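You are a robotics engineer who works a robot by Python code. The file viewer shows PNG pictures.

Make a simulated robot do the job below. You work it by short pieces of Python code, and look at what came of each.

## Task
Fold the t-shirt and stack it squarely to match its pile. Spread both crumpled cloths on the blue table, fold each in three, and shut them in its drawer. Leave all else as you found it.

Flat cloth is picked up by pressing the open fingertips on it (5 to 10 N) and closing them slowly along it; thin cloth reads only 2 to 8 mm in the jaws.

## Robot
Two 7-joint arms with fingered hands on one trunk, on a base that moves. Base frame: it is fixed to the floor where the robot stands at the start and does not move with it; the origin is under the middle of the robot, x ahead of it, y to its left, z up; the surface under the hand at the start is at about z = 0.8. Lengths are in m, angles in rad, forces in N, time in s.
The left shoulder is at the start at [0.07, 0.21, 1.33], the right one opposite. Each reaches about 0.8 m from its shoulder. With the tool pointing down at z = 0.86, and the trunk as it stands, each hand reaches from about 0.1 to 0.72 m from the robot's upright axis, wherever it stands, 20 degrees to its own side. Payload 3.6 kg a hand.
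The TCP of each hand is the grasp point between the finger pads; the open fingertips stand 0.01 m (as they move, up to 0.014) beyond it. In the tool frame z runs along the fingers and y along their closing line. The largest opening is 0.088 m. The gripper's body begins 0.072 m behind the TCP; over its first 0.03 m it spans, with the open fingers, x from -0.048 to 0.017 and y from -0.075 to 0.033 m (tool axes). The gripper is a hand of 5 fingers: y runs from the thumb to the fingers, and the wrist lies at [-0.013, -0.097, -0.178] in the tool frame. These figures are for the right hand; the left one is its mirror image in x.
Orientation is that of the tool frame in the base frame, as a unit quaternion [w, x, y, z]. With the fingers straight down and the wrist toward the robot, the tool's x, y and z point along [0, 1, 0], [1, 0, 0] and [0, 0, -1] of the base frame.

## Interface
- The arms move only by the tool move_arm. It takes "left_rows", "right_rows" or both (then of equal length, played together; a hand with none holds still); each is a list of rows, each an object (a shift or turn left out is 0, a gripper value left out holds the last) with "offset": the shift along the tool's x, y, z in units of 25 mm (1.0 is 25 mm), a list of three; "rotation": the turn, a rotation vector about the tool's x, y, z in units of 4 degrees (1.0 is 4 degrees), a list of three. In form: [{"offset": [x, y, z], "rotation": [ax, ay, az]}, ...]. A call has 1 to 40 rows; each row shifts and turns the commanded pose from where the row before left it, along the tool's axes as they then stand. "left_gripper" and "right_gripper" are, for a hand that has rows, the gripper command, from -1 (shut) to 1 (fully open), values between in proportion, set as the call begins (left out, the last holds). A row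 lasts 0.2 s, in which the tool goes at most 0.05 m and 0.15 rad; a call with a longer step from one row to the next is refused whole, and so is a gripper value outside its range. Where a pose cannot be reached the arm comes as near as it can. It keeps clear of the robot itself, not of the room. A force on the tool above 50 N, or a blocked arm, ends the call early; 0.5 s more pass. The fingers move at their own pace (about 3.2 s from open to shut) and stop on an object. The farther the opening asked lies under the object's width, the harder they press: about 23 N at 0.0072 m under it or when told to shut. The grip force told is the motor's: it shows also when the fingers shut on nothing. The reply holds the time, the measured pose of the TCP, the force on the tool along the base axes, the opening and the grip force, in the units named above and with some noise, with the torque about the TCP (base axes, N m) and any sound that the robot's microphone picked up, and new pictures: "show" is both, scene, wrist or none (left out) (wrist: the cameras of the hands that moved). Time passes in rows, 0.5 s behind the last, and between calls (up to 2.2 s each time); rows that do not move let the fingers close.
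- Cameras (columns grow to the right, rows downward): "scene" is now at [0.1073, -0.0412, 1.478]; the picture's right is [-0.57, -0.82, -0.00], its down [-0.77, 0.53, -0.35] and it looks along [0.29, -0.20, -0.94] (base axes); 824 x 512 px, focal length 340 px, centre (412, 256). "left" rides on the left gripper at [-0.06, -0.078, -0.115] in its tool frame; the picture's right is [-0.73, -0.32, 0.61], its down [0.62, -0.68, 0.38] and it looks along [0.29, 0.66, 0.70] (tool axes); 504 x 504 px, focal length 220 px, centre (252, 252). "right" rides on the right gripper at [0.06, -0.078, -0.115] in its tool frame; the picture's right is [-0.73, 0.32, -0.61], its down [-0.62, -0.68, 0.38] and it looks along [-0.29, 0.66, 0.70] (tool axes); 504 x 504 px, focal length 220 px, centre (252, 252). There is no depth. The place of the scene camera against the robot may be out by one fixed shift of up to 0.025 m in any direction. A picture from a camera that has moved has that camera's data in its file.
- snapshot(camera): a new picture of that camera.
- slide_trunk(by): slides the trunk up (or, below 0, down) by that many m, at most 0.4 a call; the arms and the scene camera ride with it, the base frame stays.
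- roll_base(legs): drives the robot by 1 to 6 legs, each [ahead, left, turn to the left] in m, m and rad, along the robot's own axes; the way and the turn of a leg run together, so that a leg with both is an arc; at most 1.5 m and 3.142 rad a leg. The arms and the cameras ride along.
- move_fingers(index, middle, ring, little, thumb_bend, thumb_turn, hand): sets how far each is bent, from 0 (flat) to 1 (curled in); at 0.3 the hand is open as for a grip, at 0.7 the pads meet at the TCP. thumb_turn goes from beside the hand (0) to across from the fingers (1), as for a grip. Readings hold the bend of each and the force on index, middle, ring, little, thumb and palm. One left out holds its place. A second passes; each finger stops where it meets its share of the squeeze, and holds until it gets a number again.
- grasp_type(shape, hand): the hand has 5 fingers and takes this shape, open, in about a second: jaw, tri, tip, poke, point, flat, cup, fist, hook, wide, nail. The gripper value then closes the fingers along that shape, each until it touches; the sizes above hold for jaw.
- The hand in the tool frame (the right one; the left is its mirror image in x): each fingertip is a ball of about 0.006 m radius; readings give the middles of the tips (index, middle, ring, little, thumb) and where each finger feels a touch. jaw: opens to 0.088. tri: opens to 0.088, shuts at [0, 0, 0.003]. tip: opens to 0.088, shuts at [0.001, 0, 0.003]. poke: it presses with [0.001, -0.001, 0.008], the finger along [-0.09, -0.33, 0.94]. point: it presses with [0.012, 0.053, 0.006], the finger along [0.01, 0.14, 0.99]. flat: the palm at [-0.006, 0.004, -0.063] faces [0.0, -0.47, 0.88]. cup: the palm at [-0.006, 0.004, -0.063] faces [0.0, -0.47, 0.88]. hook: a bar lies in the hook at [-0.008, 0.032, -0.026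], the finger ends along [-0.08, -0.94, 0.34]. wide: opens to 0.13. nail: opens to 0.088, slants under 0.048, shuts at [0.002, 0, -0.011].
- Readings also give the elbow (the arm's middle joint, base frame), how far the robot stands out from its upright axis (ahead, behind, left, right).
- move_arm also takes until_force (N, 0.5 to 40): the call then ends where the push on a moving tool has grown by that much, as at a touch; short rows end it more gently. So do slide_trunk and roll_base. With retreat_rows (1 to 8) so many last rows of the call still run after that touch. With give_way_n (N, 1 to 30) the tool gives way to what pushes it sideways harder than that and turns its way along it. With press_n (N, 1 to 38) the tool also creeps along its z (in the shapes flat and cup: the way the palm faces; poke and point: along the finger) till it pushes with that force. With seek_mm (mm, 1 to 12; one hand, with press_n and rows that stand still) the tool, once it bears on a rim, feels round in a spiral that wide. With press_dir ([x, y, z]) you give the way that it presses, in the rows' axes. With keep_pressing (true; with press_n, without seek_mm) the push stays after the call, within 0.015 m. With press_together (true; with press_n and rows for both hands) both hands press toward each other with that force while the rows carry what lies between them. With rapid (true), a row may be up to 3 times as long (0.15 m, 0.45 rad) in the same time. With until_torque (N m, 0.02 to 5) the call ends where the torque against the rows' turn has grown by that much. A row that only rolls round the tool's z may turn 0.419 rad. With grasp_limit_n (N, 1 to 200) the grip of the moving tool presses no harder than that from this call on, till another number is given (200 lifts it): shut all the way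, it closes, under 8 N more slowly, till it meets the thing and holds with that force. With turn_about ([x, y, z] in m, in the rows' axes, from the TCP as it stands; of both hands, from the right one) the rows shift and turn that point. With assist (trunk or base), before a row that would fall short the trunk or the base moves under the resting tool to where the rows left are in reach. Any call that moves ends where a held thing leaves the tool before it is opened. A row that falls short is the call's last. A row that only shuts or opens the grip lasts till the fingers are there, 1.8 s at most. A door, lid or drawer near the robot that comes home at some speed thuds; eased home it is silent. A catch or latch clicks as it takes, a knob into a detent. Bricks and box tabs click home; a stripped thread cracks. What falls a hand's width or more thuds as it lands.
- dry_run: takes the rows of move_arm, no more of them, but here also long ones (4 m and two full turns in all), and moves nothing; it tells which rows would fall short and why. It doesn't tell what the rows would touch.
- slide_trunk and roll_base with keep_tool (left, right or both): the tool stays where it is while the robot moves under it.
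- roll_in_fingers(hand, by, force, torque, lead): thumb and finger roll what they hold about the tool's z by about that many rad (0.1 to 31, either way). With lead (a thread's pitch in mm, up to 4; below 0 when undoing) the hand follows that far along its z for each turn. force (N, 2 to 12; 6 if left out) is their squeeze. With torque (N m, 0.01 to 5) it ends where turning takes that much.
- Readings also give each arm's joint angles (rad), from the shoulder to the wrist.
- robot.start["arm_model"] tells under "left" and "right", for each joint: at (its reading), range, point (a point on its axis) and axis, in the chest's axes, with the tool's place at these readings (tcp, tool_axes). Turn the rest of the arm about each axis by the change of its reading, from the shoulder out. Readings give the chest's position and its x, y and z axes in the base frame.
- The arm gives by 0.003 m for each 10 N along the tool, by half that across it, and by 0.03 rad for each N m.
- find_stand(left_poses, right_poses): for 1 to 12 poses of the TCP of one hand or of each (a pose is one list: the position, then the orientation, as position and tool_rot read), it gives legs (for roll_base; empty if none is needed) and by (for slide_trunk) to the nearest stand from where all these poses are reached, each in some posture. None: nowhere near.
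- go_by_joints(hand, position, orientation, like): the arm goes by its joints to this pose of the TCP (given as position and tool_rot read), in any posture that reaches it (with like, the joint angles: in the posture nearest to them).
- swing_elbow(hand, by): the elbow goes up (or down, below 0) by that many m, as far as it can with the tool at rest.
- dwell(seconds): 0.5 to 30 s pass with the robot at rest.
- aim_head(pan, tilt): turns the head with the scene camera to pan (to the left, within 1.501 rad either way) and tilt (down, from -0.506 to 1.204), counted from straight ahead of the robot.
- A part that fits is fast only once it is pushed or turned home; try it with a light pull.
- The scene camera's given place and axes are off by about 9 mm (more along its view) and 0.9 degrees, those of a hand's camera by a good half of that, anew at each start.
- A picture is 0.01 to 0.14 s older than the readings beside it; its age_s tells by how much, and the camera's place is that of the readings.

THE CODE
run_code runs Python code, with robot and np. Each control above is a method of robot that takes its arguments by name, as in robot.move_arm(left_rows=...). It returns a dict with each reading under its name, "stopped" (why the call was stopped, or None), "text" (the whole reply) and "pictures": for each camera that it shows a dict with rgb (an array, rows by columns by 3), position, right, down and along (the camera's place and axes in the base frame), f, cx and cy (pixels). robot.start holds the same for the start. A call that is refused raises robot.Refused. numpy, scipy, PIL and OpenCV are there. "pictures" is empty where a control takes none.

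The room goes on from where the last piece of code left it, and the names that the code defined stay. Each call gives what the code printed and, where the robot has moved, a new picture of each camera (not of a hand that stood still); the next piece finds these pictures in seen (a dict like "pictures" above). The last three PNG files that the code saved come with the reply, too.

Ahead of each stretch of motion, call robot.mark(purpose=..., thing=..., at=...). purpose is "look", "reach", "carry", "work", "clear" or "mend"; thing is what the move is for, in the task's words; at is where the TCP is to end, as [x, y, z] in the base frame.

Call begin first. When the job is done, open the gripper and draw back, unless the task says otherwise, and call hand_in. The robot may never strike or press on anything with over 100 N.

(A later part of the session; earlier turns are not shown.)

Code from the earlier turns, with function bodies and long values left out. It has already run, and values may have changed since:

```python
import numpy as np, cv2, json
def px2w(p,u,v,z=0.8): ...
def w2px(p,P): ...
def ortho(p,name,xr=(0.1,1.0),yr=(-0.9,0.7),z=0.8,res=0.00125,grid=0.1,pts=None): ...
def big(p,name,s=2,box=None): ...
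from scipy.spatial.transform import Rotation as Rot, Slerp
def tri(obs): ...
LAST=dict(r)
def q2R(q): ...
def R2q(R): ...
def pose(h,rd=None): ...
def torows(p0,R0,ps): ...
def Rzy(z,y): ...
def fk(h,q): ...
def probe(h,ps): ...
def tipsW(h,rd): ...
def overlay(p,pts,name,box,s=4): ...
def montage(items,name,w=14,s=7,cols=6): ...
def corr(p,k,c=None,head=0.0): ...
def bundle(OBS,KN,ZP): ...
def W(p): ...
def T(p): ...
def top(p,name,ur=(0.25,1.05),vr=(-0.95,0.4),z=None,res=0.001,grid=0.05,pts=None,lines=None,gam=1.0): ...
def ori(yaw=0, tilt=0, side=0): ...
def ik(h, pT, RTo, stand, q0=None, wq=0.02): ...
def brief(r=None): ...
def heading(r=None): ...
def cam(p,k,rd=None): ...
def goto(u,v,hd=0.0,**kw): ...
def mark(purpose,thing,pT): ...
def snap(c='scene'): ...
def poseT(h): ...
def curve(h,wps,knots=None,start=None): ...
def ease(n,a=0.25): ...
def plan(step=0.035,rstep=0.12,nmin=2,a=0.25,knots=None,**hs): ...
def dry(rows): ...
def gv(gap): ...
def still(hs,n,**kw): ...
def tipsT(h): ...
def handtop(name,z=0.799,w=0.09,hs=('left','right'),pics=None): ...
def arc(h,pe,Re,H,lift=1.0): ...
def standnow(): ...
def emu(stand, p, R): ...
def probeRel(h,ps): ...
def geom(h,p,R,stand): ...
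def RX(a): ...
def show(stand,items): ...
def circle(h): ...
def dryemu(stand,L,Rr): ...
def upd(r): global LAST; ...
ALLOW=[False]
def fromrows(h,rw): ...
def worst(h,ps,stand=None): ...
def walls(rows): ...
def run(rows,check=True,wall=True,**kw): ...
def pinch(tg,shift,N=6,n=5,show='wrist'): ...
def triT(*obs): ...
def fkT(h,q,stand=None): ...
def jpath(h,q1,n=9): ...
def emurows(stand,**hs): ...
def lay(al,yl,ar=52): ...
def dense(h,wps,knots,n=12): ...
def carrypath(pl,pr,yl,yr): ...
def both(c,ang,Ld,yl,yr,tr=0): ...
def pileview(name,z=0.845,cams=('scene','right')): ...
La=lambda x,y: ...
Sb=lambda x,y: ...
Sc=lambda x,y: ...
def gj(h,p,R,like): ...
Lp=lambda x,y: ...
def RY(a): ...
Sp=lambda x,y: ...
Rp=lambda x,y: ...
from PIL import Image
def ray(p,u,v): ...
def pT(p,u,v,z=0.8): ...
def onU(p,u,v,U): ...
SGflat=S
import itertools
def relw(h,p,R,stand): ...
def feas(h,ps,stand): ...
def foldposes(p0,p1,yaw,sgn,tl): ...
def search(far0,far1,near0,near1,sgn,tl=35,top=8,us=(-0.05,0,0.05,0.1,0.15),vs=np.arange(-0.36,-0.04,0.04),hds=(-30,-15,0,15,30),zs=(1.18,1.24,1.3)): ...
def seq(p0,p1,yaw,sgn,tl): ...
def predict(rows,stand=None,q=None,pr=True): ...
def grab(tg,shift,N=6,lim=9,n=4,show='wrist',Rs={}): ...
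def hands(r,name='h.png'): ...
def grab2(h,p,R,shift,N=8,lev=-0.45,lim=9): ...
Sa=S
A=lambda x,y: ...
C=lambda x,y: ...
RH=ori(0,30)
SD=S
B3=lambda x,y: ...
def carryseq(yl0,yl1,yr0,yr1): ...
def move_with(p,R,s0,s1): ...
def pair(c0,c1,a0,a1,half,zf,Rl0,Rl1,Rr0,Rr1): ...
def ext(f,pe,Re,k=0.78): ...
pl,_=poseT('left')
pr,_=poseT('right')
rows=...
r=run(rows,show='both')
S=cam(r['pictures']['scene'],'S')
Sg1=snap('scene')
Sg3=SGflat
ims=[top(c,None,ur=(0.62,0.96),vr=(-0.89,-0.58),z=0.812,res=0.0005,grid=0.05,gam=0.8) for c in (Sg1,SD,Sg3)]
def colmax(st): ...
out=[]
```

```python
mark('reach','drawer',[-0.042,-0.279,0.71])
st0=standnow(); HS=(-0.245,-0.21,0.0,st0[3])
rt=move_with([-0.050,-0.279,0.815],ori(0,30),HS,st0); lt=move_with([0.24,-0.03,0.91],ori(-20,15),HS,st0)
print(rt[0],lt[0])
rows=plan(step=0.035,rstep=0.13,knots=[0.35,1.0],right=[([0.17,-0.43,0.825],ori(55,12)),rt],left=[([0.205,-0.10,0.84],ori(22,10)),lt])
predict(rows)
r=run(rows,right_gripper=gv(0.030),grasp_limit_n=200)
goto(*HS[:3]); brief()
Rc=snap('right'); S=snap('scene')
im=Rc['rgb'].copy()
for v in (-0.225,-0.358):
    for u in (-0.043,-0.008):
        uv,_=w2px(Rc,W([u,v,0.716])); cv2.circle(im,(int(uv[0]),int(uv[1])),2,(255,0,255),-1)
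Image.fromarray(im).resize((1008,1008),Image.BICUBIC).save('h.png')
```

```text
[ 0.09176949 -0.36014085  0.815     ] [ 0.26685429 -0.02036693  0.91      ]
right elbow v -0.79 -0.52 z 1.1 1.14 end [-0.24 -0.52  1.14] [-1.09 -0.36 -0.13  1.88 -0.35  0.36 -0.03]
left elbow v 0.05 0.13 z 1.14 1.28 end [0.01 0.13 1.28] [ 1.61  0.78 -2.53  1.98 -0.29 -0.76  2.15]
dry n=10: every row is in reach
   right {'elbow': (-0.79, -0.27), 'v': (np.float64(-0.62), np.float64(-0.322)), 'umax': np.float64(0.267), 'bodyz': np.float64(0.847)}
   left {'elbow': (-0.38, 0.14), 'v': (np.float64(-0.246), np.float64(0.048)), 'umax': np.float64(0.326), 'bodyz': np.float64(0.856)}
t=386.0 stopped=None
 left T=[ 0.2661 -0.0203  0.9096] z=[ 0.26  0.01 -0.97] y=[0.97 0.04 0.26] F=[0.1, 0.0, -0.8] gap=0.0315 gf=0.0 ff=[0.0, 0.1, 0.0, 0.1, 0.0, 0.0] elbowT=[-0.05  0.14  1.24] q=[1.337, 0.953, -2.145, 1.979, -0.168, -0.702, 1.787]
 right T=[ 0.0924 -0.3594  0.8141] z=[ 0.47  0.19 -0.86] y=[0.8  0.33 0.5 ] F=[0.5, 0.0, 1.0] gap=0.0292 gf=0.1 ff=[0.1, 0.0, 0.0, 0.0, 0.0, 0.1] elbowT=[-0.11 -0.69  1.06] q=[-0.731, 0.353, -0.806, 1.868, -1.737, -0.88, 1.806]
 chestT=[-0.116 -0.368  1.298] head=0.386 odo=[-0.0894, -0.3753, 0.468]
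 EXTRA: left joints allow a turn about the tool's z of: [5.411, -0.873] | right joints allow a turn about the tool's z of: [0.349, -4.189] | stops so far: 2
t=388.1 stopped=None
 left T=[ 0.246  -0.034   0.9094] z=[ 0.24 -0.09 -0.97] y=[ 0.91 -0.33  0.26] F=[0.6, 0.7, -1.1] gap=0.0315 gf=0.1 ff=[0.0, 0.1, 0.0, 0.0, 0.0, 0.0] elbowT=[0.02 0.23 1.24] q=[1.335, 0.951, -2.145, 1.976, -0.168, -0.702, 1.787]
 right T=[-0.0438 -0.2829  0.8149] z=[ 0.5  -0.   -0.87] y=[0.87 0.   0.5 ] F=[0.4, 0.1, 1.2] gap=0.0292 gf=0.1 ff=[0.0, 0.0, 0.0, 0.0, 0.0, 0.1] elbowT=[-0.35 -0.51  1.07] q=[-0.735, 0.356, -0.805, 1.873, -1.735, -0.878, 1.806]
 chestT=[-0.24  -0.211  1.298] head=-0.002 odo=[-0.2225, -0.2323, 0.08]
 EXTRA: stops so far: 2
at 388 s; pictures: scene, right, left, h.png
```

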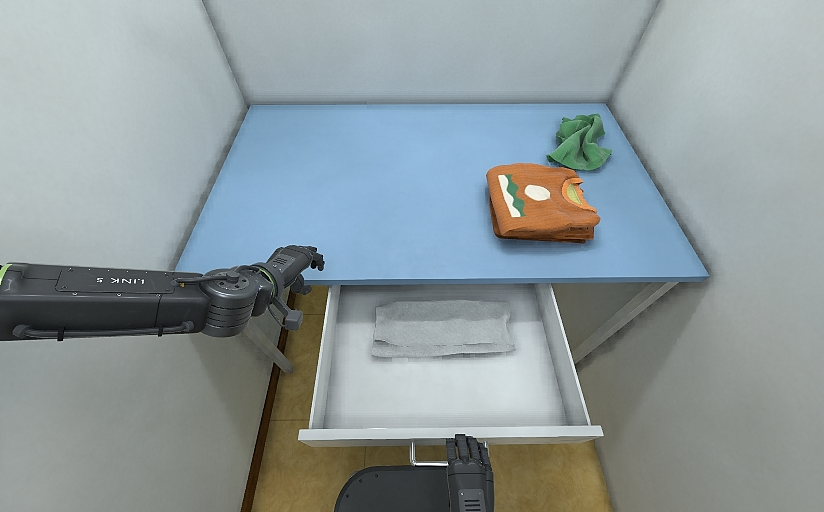

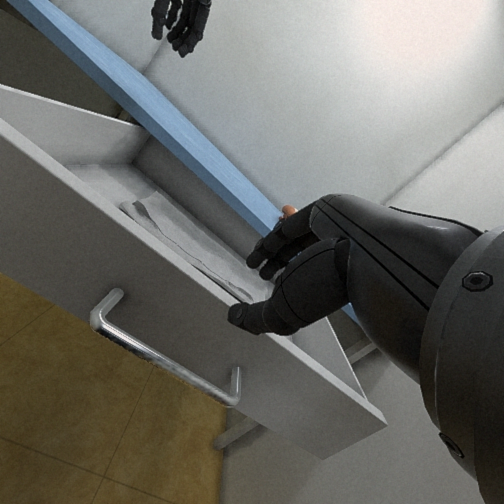

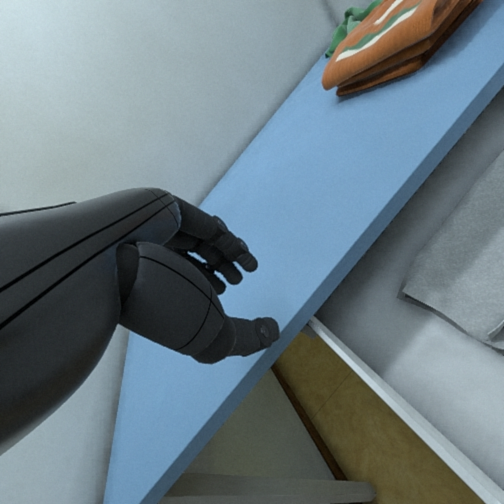

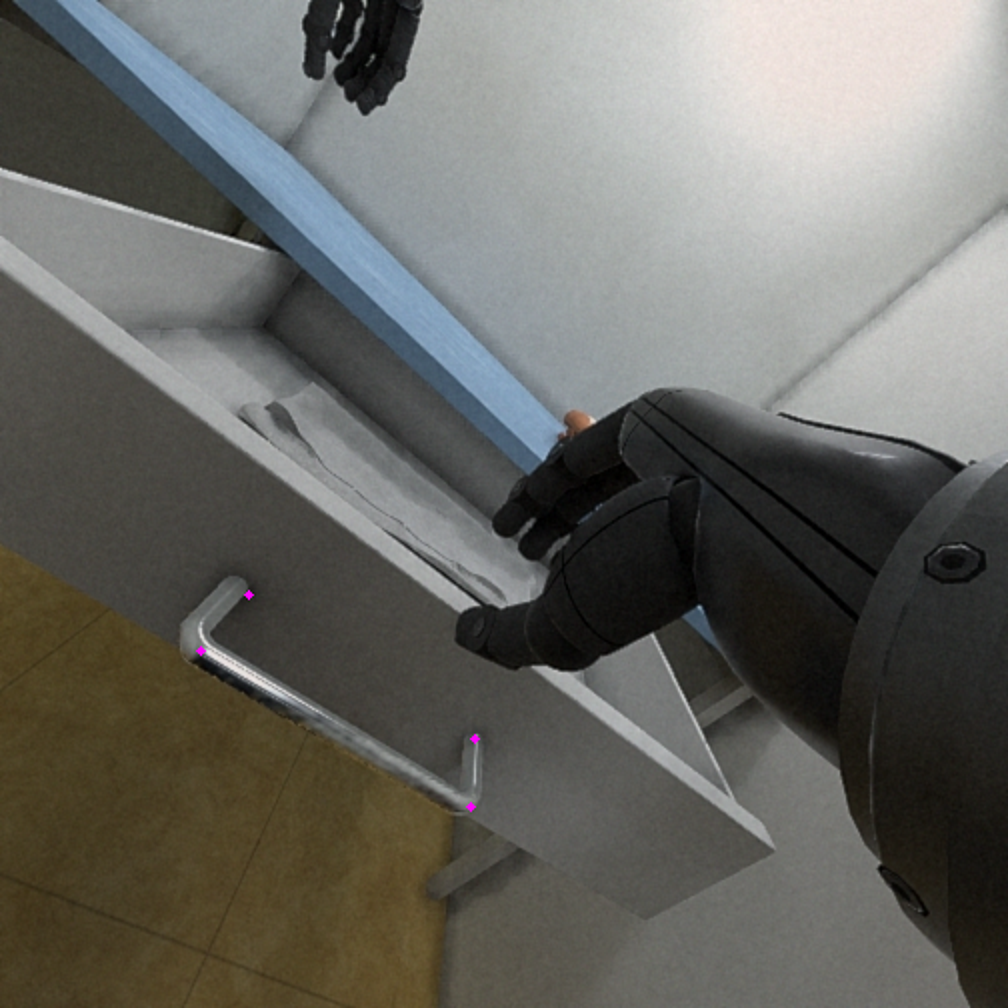

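```python
rows=plan(step=0.025,knots=[0.55,1.0],right=[([-0.050,-0.280,0.755],RH),([-0.044,-0.278,0.709],RH)])
run(rows)
still(['right'],2,right_gripper=-1)
mark('work','drawer',[0.277,-0.279,0.709])
p1,_=poseT('right')
rows=plan(step=0.018,right=[([0.255,-0.2795,p1[2]],None)]); predict(rows)
r=run(rows,give_way_n=10,show='scene')
```

```text
dry n=6: every row is in reach
   right {'elbow': (-0.56, -0.15), 'v': (np.float64(-0.355), np.float64(-0.193)), 'umax': np.float64(0.008), 'bodyz': np.float64(0.741)}
t=389.7 stopped=None
 left T=[ 0.2466 -0.035   0.9093] z=[ 0.24 -0.09 -0.97] y=[ 0.91 -0.33  0.26] F=[0.2, 0.0, -0.6] gap=0.0315 gf=0.1 ff=[0.0, 0.1, 0.0, 0.0, 0.1, 0.1] elbowT=[0.02 0.23 1.24] q=[1.335, 0.951, -2.145, 1.976, -0.166, -0.702, 1.787]
 right T=[-0.0439 -0.2783  0.7095] z=[ 0.5  -0.   -0.86] y=[0.86 0.   0.5 ] F=[0.7, 0.3, 1.4] gap=0.0292 gf=0.1 ff=[0.0, 0.0, 0.1, 0.0, 0.1, 0.0] elbowT=[-0.3  -0.48  1.02] q=[-0.508, 0.246, -0.883, 1.349, -1.868, -0.962, 2.169]
 chestT=[-0.24  -0.212  1.298] head=-0.002 odo=[-0.2226, -0.2322, 0.08]
 EXTRA: right joints allow a turn about the tool's z of: [0.524, -4.189] | stops so far: 2
t=391.6 stopped=None
 left T=[ 0.247 -0.035  0.909] z=[ 0.24 -0.09 -0.97] y=[ 0.91 -0.33  0.26] F=[0.4, 0.3, -0.5] gap=0.0315 gf=0.1 ff=[0.0, 0.0, 0.0, 0.0, 0.0, 0.0] elbowT=[0.02 0.23 1.24] q=[1.335, 0.953, -2.145, 1.979, -0.168, -0.703, 1.785]
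 right T=[-0.0411 -0.2786  0.7086] z=[ 0.5  -0.   -0.87] y=[0.87 0.   0.5 ] F=[5.8, 1.7, 1.1] gap=0.0000 gf=23.0 ff=[19.2, 3.5, 2.2, 3.2, 24.2, 0.1] elbowT=[-0.3  -0.48  1.02] q=[-0.504, 0.246, -0.881, 1.347, -1.866, -0.958, 2.169]
 chestT=[-0.238 -0.212  1.298] head=-0.002 odo=[-0.2225, -0.2322, 0.08]
 EXTRA: right joints allow a turn about the tool's z of: [0.524, -4.189] | stops so far: 2
right elbow v -0.47 -0.42 z 0.99 1.02 end [-0.11 -0.42  1.  ] [ 0.13  0.06 -0.7   0.93 -1.58 -0.56  2.02]
dry n=21: every row is in reach
   right {'elbow': (-0.51, -0.2), 'v': (np.float64(-0.352), np.float64(-0.194)), 'umax': np.float64(0.307), 'bodyz': np.float64(0.74)}
t=396.2 stopped=None
 left T=[ 0.2458 -0.0349  0.9097] z=[ 0.24 -0.09 -0.97] y=[ 0.91 -0.33  0.26] F=[0.2, 1.0, -0.7] gap=0.0315 gf=0.1 ff=[0.0, 0.0, 0.0, 0.0, 0.1, 0.0] elbowT=[0.02 0.23 1.24] q=[1.335, 0.951, -2.145, 1.976, -0.168, -0.702, 1.787]
 right T=[ 0.2461 -0.2803  0.7062] z=[ 0.5  -0.   -0.87] y=[0.87 0.   0.5 ] F=[-16.4, -0.8, 1.1] gap=0.0000 gf=22.3 ff=[4.3, 0.1, 0.1, 0.0, 29.9, 0.0] elbowT=[-0.11 -0.42  1.  ] q=[0.113, 0.059, -0.71, 0.939, -1.583, -0.574, 2.025]
 chestT=[-0.241 -0.212  1.298] head=-0.002 odo=[-0.2226, -0.2322, 0.08]
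 EXTRA: right joints allow a turn about the tool's z of: [0.524, -3.84] | stops so far: 2
at 396 s; pictures: scene, right
```

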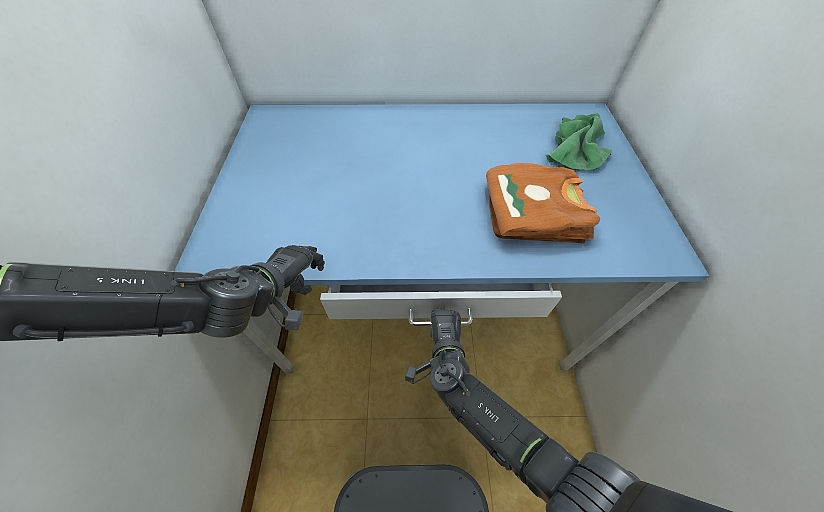

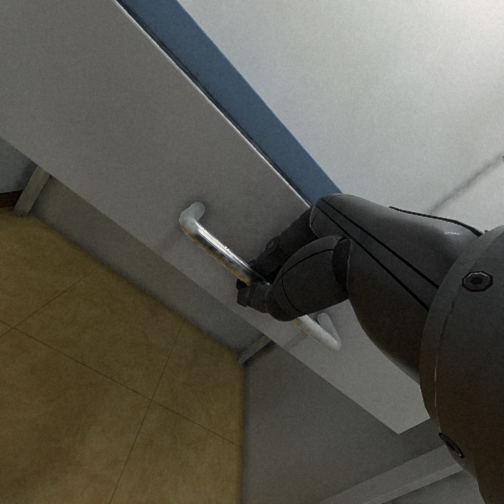

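```python
p1,_=poseT('right')
rows=plan(step=0.004,a=0,right=[(p1+[0.040,0,0],None)])
ALLOW[0]=True
r=run(rows,until_force=6,give_way_n=10)
ALLOW[0]=False
print(r['stopped'],[l for l in r['text'].split('\n') if 'sound' in l.lower() or 'heard' in l])
```

```text
dry n=11: every row is in reach
   right {'elbow': (-0.46, -0.25), 'v': (np.float64(-0.353), np.float64(-0.195)), 'umax': np.float64(0.338), 'bodyz': np.float64(0.738)}
t=399.3 stopped=stopped in row 11 (right hand): the force on the tool changed by as much as was asked; the commanded pose now lies on the row's line, as far along as the tool got
 left T=[ 0.2472 -0.035   0.9091] z=[ 0.24 -0.09 -0.97] y=[ 0.91 -0.33  0.26] F=[0.2, 0.5, -0.7] gap=0.0315 gf=0.1 ff=[0.0, 0.0, 0.0, 0.1, 0.0, 0.1] elbowT=[0.02 0.23 1.24] q=[1.335, 0.951, -2.145, 1.976, -0.168, -0.702, 1.787]
 right T=[ 0.2814 -0.2803  0.7045] z=[ 0.5  -0.   -0.87] y=[0.87 0.   0.5 ] F=[-7.8, -1.7, 1.4] gap=0.0000 gf=23.1 ff=[6.0, 0.0, 0.1, 0.4, 26.0, 0.0] elbowT=[-0.08 -0.41  1.  ] q=[0.237, 0.019, -0.737, 0.766, -1.614, -0.557, 2.124]
 chestT=[-0.239 -0.212  1.298] head=-0.002 odo=[-0.2224, -0.2322, 0.08]
 EXTRA: right joints allow a turn about the tool's z of: [0.349, -1.745] | heard: thud | stops so far: 2 | stopped in row 11 (right hand): the force on the tool changed by as much as was asked; the commanded pose now lies on the row's line, as far along as the tool got
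stopped in row 11 (right hand): the force on the tool changed by as much as was asked; the commanded pose now lies on the row's line, as far along as the tool got ['heard: thud']
at 399 s; pictures: scene, right
```

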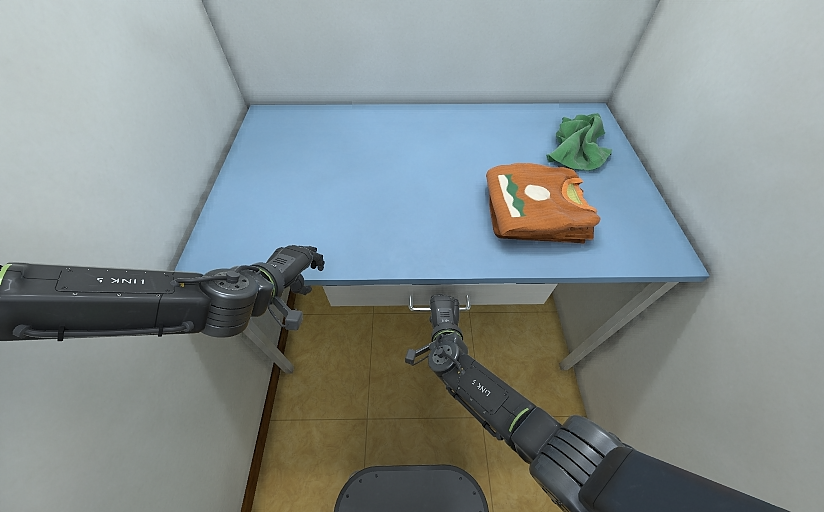

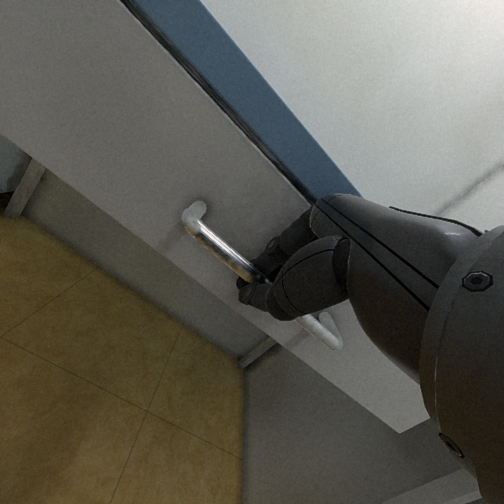

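```python
mark('clear','drawer',[0.235,-0.29,0.79])
p1,_=poseT('right')
run(plan(step=0.003,a=0,nmin=3,right=[([0.2735,p1[1],0.708],None)]),right_gripper=gv(0.028))
out=[]
for u,v,hd,z in itertools.product((0.16,0.19,0.22),np.arange(-0.50,-0.32,0.03),(-30,-22,-15,-8),(1.298,)):
    st=(u,v,np.radians(hd),z)
    if colmax(st)>0.265: continue
    def ev(h,ps):
        m,e=feas(h,[(np.array(p),ori(*o)) for p,o in ps],st)
        if e is None: return (-9,None)
        return round(float(min(m,(e[0]+0.885)/0.03)),2),e
    l=ev('left',[([0.70,-0.635,0.81],(-45,0)),([0.70,-0.635,0.9],(-45,0)),([0.72,-0.40,0.84],(-20,0))])
    rr=ev('right',[([0.73,-0.72,0.812],(5,0)),([0.73,-0.80,0.812],(-15,0)),([0.70,-0.72,0.92],(0,10))])
    out.append((min(l[0],rr[0]),(u,round(float(v),2),hd,z),round(float(colmax(st)),3),l,rr))
out.sort(key=lambda x:-x[0])
for o in out[:8]: print(o)
```

```text
dry n=3: every row is in reach
   right {'elbow': (-0.45, -0.26), 'v': (np.float64(-0.354), np.float64(-0.196)), 'umax': np.float64(0.331), 'bodyz': np.float64(0.737)}
t=400.7 stopped=None
 left T=[ 0.2466 -0.0348  0.9092] z=[ 0.24 -0.09 -0.97] y=[ 0.91 -0.33  0.26] F=[0.3, 0.8, -1.1] gap=0.0315 gf=0.0 ff=[0.1, 0.0, 0.0, 0.0, 0.1, 0.0] elbowT=[0.02 0.23 1.24] q=[1.335, 0.955, -2.145, 1.981, -0.169, -0.705, 1.787]
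 right T=[ 0.2765 -0.2802  0.7082] z=[ 0.5  -0.   -0.87] y=[0.87 0.   0.5 ] F=[0.3, 0.2, 0.7] gap=0.0263 gf=0.1 ff=[0.0, 0.7, 0.0, 0.1, 0.0, 0.0] elbowT=[-0.09 -0.42  1.  ] q=[0.204, 0.033, -0.716, 0.833, -1.587, -0.552, 2.065]
 chestT=[-0.238 -0.212  1.298] head=-0.002 odo=[-0.2226, -0.2322, 0.08]
 EXTRA: right joints allow a turn about the tool's z of: [0.349, -1.745] | stops so far: 2
(0.84, (0.22, -0.35, -22, 1.298), 0.241, (1.13, (-0.48, -0.08)), (0.84, (-0.84, -0.47)))
(0.83, (0.22, -0.38, -22, 1.298), 0.241, (1.79, (-0.51, -0.08)), (0.83, (-0.86, -0.48)))
(0.51, (0.19, -0.38, -15, 1.298), 0.196, (0.51, (-0.48, -0.1)), (0.83, (-0.86, -0.48)))
(0.5, (0.16, -0.41, -15, 1.298), 0.166, (0.52, (-0.5, -0.11)), (0.5, (-0.87, -0.5)))
(0.5, (0.19, -0.41, -22, 1.298), 0.211, (1.86, (-0.54, -0.1)), (0.5, (-0.87, -0.5)))
(0.5, (0.22, -0.41, -30, 1.298), 0.259, (1.39, (-0.57, -0.09)), (0.5, (-0.87, -0.5)))
(0.5, (0.22, -0.38, -15, 1.298), 0.226, (1.06, (-0.49, -0.09)), (0.5, (-0.87, -0.47)))
(0.42, (0.19, -0.38, -22, 1.298), 0.211, (1.25, (-0.51, -0.09)), (0.42, (-0.85, -0.49)))
at 401 s; pictures: scene, right
```

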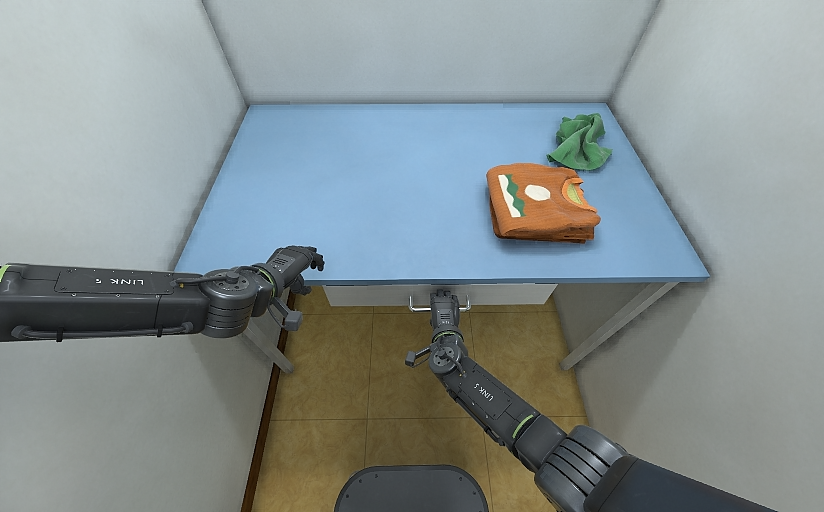

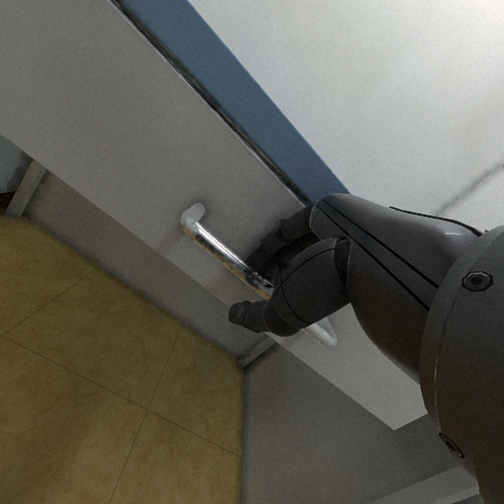

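```python
mark('reach','green cloth',[0.70,-0.635,0.815])
st0=standnow(); GS=(0.21,-0.38,np.radians(-21),st0[3])
lt=move_with([0.685,-0.605,0.915],ori(-45,0),GS,st0); rt=move_with([0.62,-0.775,0.96],ori(-18,8),GS,st0)
print(lt[0],rt[0])
p1,R1=poseT('right')
rows=plan(step=0.035,rstep=0.12,knots=[0.2,0.55,1.0],right=[(p1-0.05*R1.apply([0,0,1]),None),([0.225,-0.34,0.86],ori(2,20)),rt],
   left=[([0.25,-0.06,0.912],ori(-21,12)),([0.265,-0.14,0.915],ori(-22,7)),lt])
o=predict(rows)
r=run(rows,wall=False,left_gripper=gv(0.030))
for h in ('left','right'): print(h,move_with(T(LAST[h+'_elbow']),Rot.identity(),standnow(),GS)[0])
```

```text
[ 0.28582513 -0.25294255  0.915     ] [ 0.28574719 -0.43494528  0.96      ]
right elbow v -0.62 -0.42 z 0.99 1.08 end [-0.07 -0.62  1.08] [ 0.32  0.75 -0.56  1.97  0.35 -1.14  0.69]
left elbow v 0.03 0.23 z 1.24 1.25 end [0.13 0.03 1.25] [ 1.47  0.19 -2.12  1.54  0.68 -0.78  1.5 ]
dry n=15: every row is in reach
   right {'elbow': (-0.67, -0.16), 'v': (np.float64(-0.514), np.float64(-0.195)), 'umax': np.float64(0.348), 'bodyz': np.float64(0.744)}
   left {'elbow': (-0.28, 0.24), 'v': (np.float64(-0.301), np.float64(0.083)), 'umax': np.float64(0.36), 'bodyz': np.float64(0.968)}
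t=405.0 stopped=None
 left T=[ 0.2852 -0.2535  0.9149] z=[ 0.  0. -1.] y=[ 0.91 -0.41  0.  ] F=[0.1, 0.9, -0.8] gap=0.0299 gf=0.1 ff=[0.0, 0.0, 0.0, 0.0, 0.0, 0.0] elbowT=[0.13 0.04 1.25] q=[1.442, 0.223, -2.077, 1.56, 0.653, -0.813, 1.477]
 right T=[ 0.2849 -0.435   0.9604] z=[ 0.14  0.01 -0.99] y=[0.99 0.05 0.14] F=[0.4, 0.5, 1.3] gap=0.0277 gf=0.0 ff=[0.0, 0.0, 0.0, 0.1, 0.1, 0.0] elbowT=[-0.08 -0.62  1.08] q=[0.314, 0.744, -0.548, 1.981, 0.335, -1.15, 0.693]
 chestT=[-0.237 -0.214  1.298] head=-0.002 odo=[-0.2226, -0.2322, 0.08]
 EXTRA: left joints allow a turn about the tool's z of: [0.524, -1.571] | right joints allow a turn about the tool's z of: [0.349, -3.491] | stops so far: 2
left [ 0.64349884 -0.27367034  1.2449    ]
right [ 0.2169985  -0.81669287  1.0809    ]
at 405 s; pictures: scene, right, left
```

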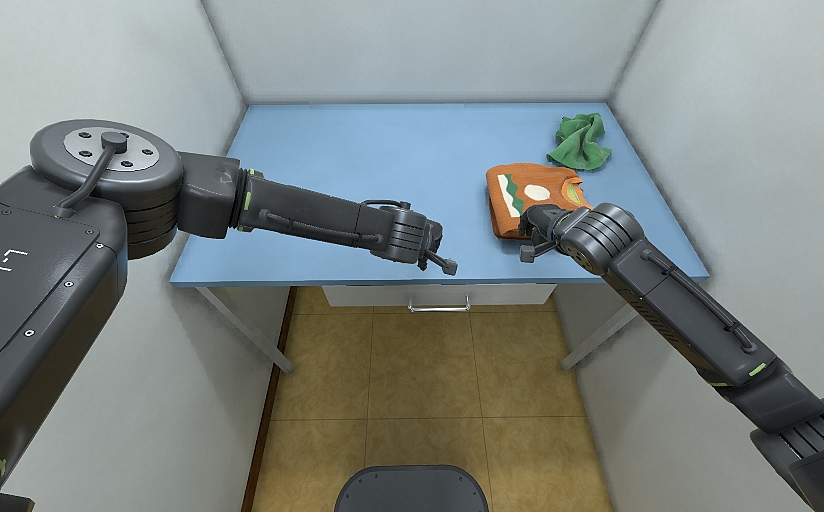

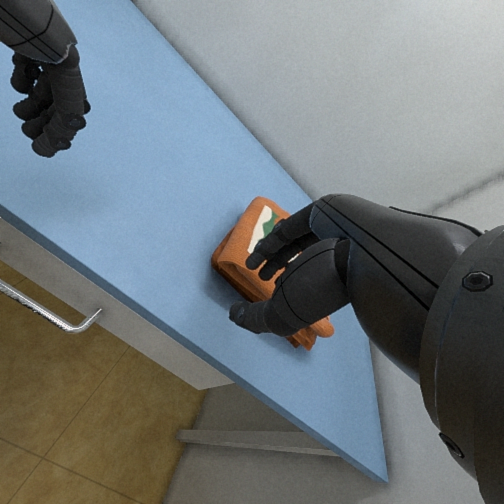

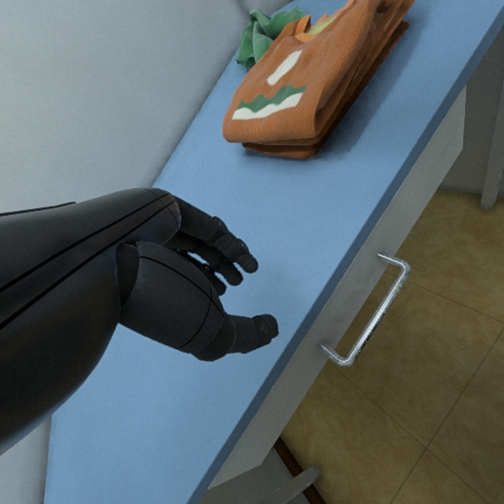

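```python
goto(*GS[:3]); brief()
S=snap('scene'); Lc=snap('left'); Rc=snap('right')
big(Lc,'l.png',2.5,(150,100,504,504)); big(Rc,'r.png',2.5,(0,60,400,440))
top(S,'t.png',ur=(0.6,0.96),vr=(-0.9,-0.5),z=0.812,res=0.0004,grid=0.05,gam=0.8)
```

```text
t=408.8 stopped=None
 left T=[ 0.6914 -0.6035  0.9146] z=[-0.  0. -1.] y=[ 0.71 -0.7  -0.  ] F=[-0.2, 0.8, -1.0] gap=0.0299 gf=0.1 ff=[0.1, 0.0, 0.0, 0.0, 0.1, 0.1] elbowT=[ 0.65 -0.28  1.25] q=[1.443, 0.222, -2.077, 1.557, 0.667, -0.808, 1.466]
 right T=[ 0.6268 -0.7735  0.9596] z=[ 0.13 -0.04 -0.99] y=[ 0.94 -0.3   0.14] F=[0.6, 0.2, 1.2] gap=0.0277 gf=0.1 ff=[0.0, 0.0, 0.0, 0.1, 0.1, 0.0] elbowT=[ 0.22 -0.82  1.08] q=[0.319, 0.74, -0.552, 1.977, 0.332, -1.157, 0.691]
 chestT=[ 0.216 -0.383  1.298] head=-0.363 odo=[0.246, -0.3627, -0.284]
 EXTRA: stops so far: 2
at 409 s; pictures: scene, right, left, l.png, r.png, t.png
```

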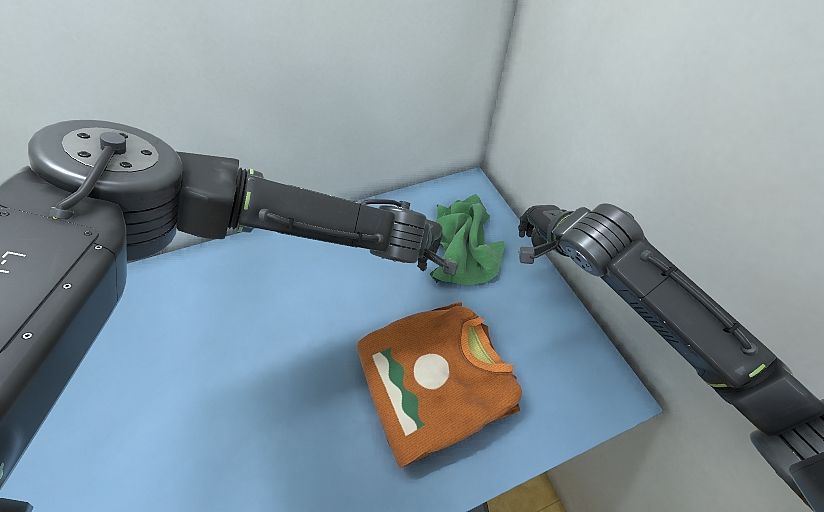

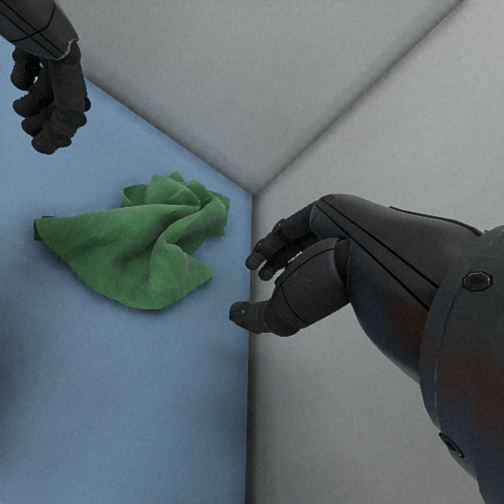

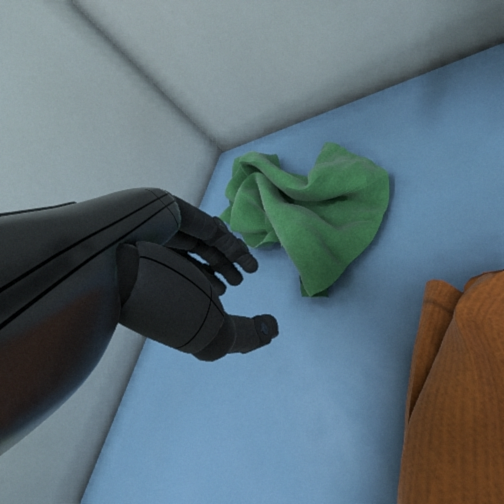

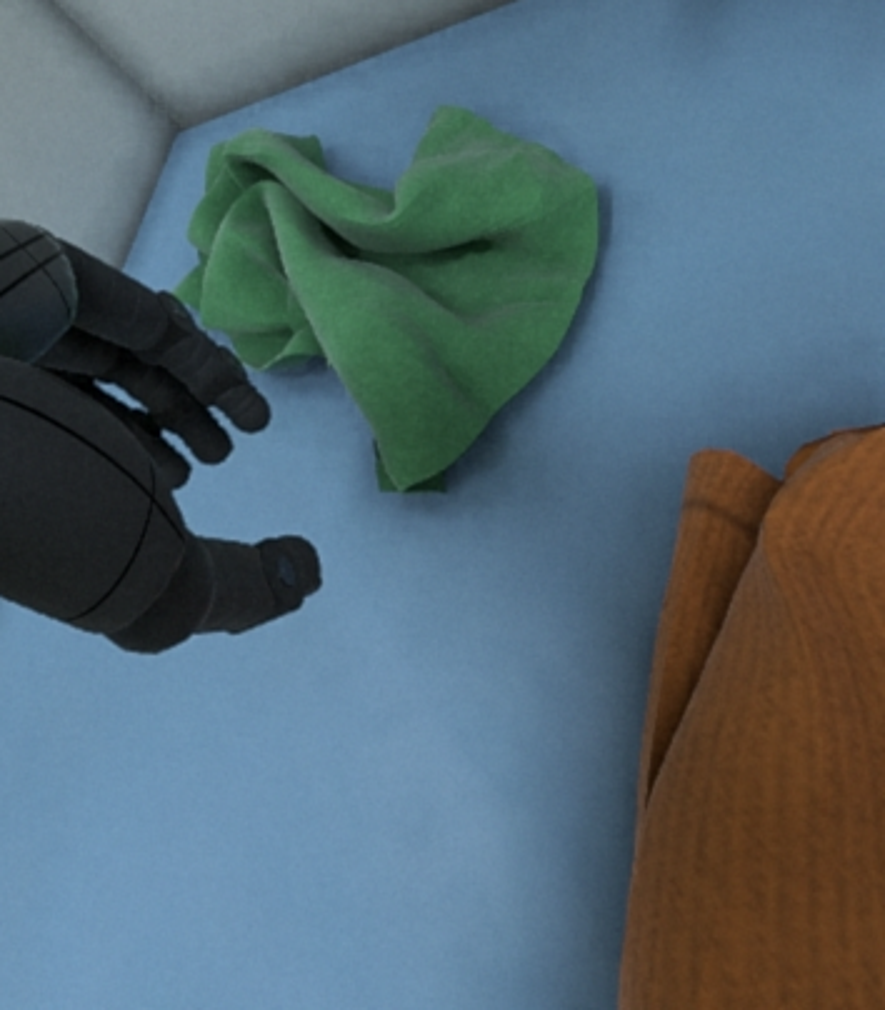

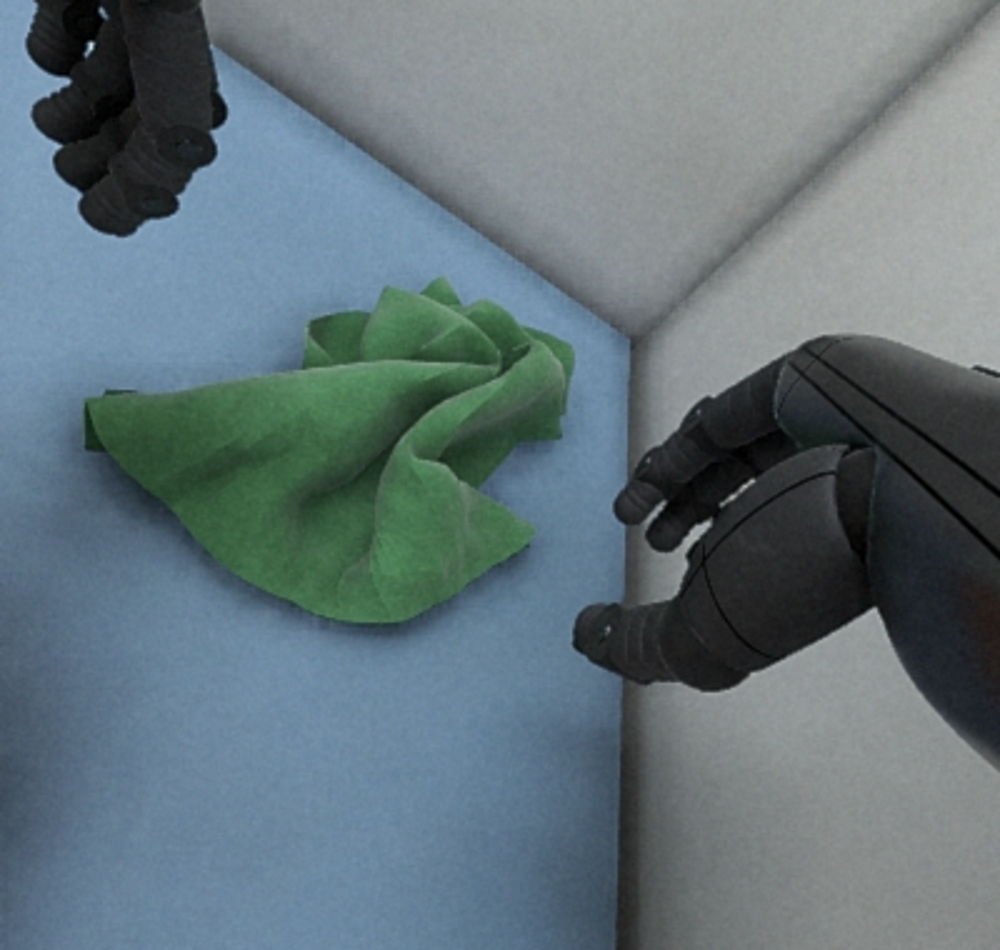

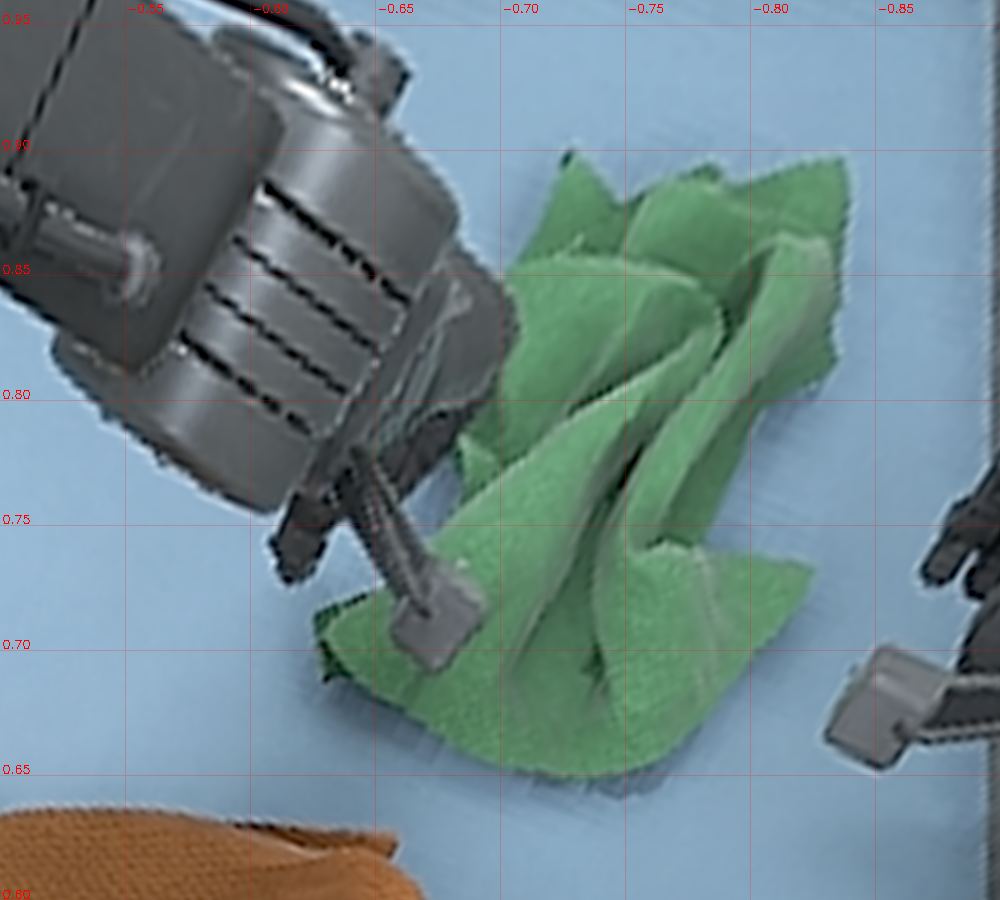

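```python
def zoom(c,box,s,g=0.55):
    im=Image.fromarray((255*(c['rgb']/255.)**g).astype(np.uint8)).crop(box); return np.array(im.resize((im.width*s,im.height*s),Image.BICUBIC))
def avg(cn,n=6):
    cs=[snap(cn) for _ in range(n)]; c=dict(cs[0]); c['rgb']=np.mean([x['rgb'] for x in cs],0).astype(np.uint8); return c
Lc=avg('left'); Rc=avg('right')
Image.fromarray(np.hstack([zoom(Lc,(285,250,345,310),12),zoom(Rc,(22,200,82,260),12)])).save('z.png')
Image.fromarray(zoom(Sg1,(622,212,662,252),18)).save('z2.png')
```

```text
at 409 s; pictures: z.png, z2.png
```

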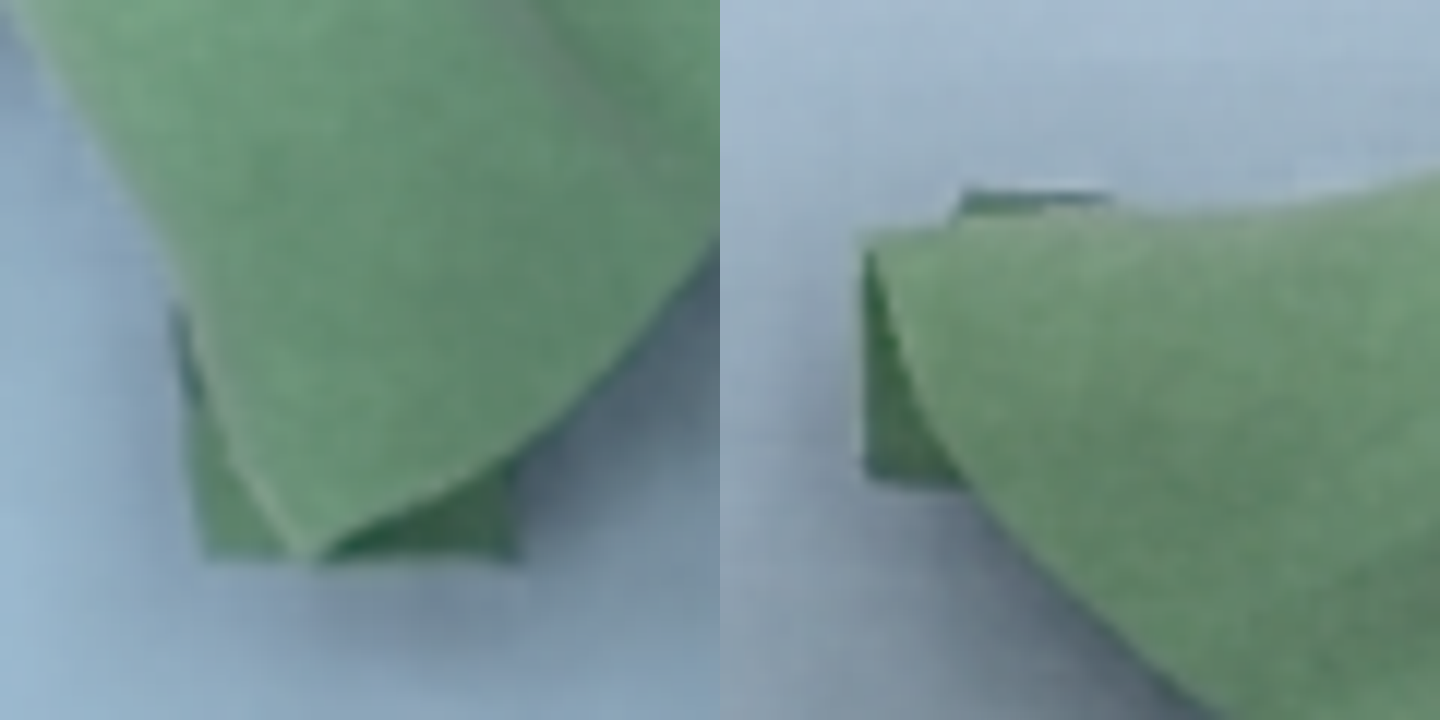

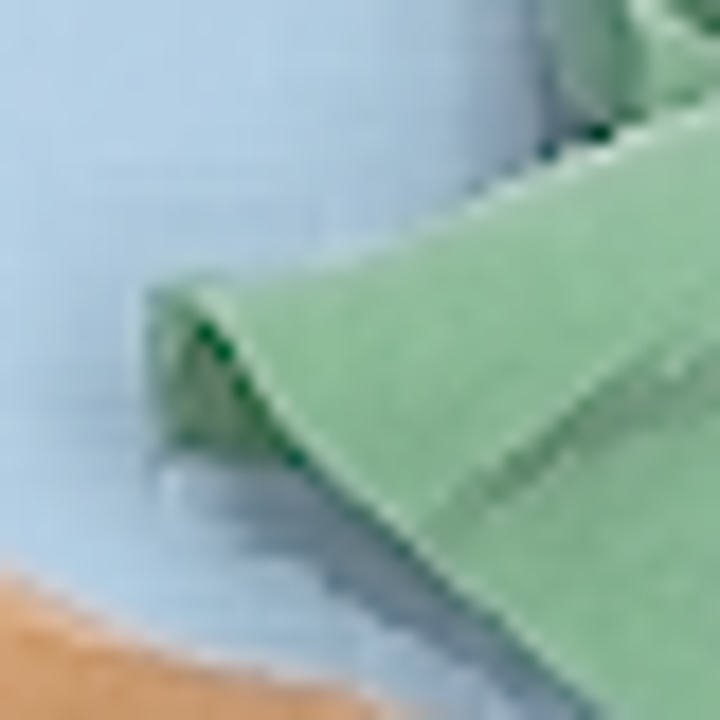

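```python
print('apex',triT((Lc,310.8,296.3),(Rc,34.3,220),(Sg1,632.8,228.3)))
print('A',triT((Lc,328.3,296.5),(Rc,34.1,239.6),(Sg1,630.9,237.6)))
print('B',triT((Lc,302.1,296.3),(Rc,42,216),(Sg1,630.3,228.1)))
print('C',triT((Lc,299.6,276),(Rc,54.5,216.3)))
print('G2',triT((Lc,326,142.5),(Rc,213,273)))
for z in (0.803,):
    print(pT(Lc,328.3,296.5,z),pT(Lc,302.1,296.3,z),pT(Lc,299.6,276,z))
    print(pT(Rc,34.1,239.6,z),pT(Rc,42,216,z),pT(Rc,54.5,216.3,z))
```

```text
apex (array([ 0.702, -0.624,  0.824]), [[-1.7, 0.4], [-1.0, -1.2], [0.5, 1.0]])
A (array([ 0.693, -0.63 ,  0.804]), [[-0.9, 1.1], [-0.0, 0.0], [0.5, 0.3]])
B (array([ 0.717, -0.624,  0.811]), [[-0.8, 0.7], [-0.0, -0.0], [0.4, 0.3]])
C (array([ 0.706, -0.638,  0.838]), [[2.2, 1.0], [1.7, -1.9]])
G2 (array([ 0.727, -0.818,  0.819]), [[0.5, 0.2], [0.2, -0.4]])
[ 0.69261573 -0.63097923  0.803     ] [ 0.72018295 -0.62600262  0.803     ] [ 0.72886005 -0.6475852   0.803     ]
[ 0.69348465 -0.62937601  0.803     ] [ 0.72177917 -0.62190469  0.803     ] [ 0.72711845 -0.63005825  0.803     ]
at 409 s; pictures: none, as the robot has not moved
```

```python
RG=ori(-15,0)
rows=plan(step=0.022,rstep=0.11,knots=[0.65,1.0],left=[([0.706,-0.632,0.855],RG),([0.707,-0.634,0.8135],RG)]); predict(rows)
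r=run(rows,left_gripper=gv(0.040),show='wrist'); hands(r); print(tipsT('left').round(3))
Rc=snap('right'); big(Rc,'r.png',4,(0,130,200,330))
```

```text
left elbow v -0.36 -0.28 z 1.16 1.24 end [ 0.59 -0.36  1.16] [ 1.13 -0.1  -2.05  0.94  0.63 -0.96  1.76]
dry n=10: every row is in reach
   left {'elbow': (-0.51, -0.24), 'v': (np.float64(-0.697), np.float64(-0.471)), 'umax': np.float64(0.778), 'bodyz': np.float64(0.894)}
t=411.3 stopped=None
 left T=[ 0.7066 -0.6338  0.8138] z=[ 0.  0. -1.] y=[ 0.97 -0.26  0.  ] F=[0.5, 1.2, -0.2] gap=0.0382 gf=0.2 ff=[0.0, 0.0, 0.0, 0.0, 0.1, 0.0] elbowT=[ 0.58 -0.34  1.13] q=[1.021, -0.052, -1.817, 0.956, 0.464, -1.021, 1.639]
 right T=[ 0.6261 -0.7733  0.9602] z=[ 0.13 -0.04 -0.99] y=[ 0.94 -0.3   0.14] F=[0.5, 0.5, 1.1] gap=0.0277 gf=0.0 ff=[0.1, 0.0, 0.0, 0.0, 0.0, 0.0] elbowT=[ 0.23 -0.82  1.08] q=[0.318, 0.74, -0.552, 1.979, 0.332, -1.157, 0.691]
 chestT=[ 0.215 -0.383  1.298] head=-0.363 odo=[0.2461, -0.3628, -0.284]
 EXTRA: left joints allow a turn about the tool's z of: [0.873, -0.524] | stops so far: 2
[[ 0.73  -0.645  0.81 ]
 [ 0.734 -0.632  0.812]
 [ 0.737 -0.618  0.813]
 [ 0.742 -0.607  0.824]
 [ 0.682 -0.627  0.811]]
at 411 s; pictures: scene, left, h.png, r.png
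```

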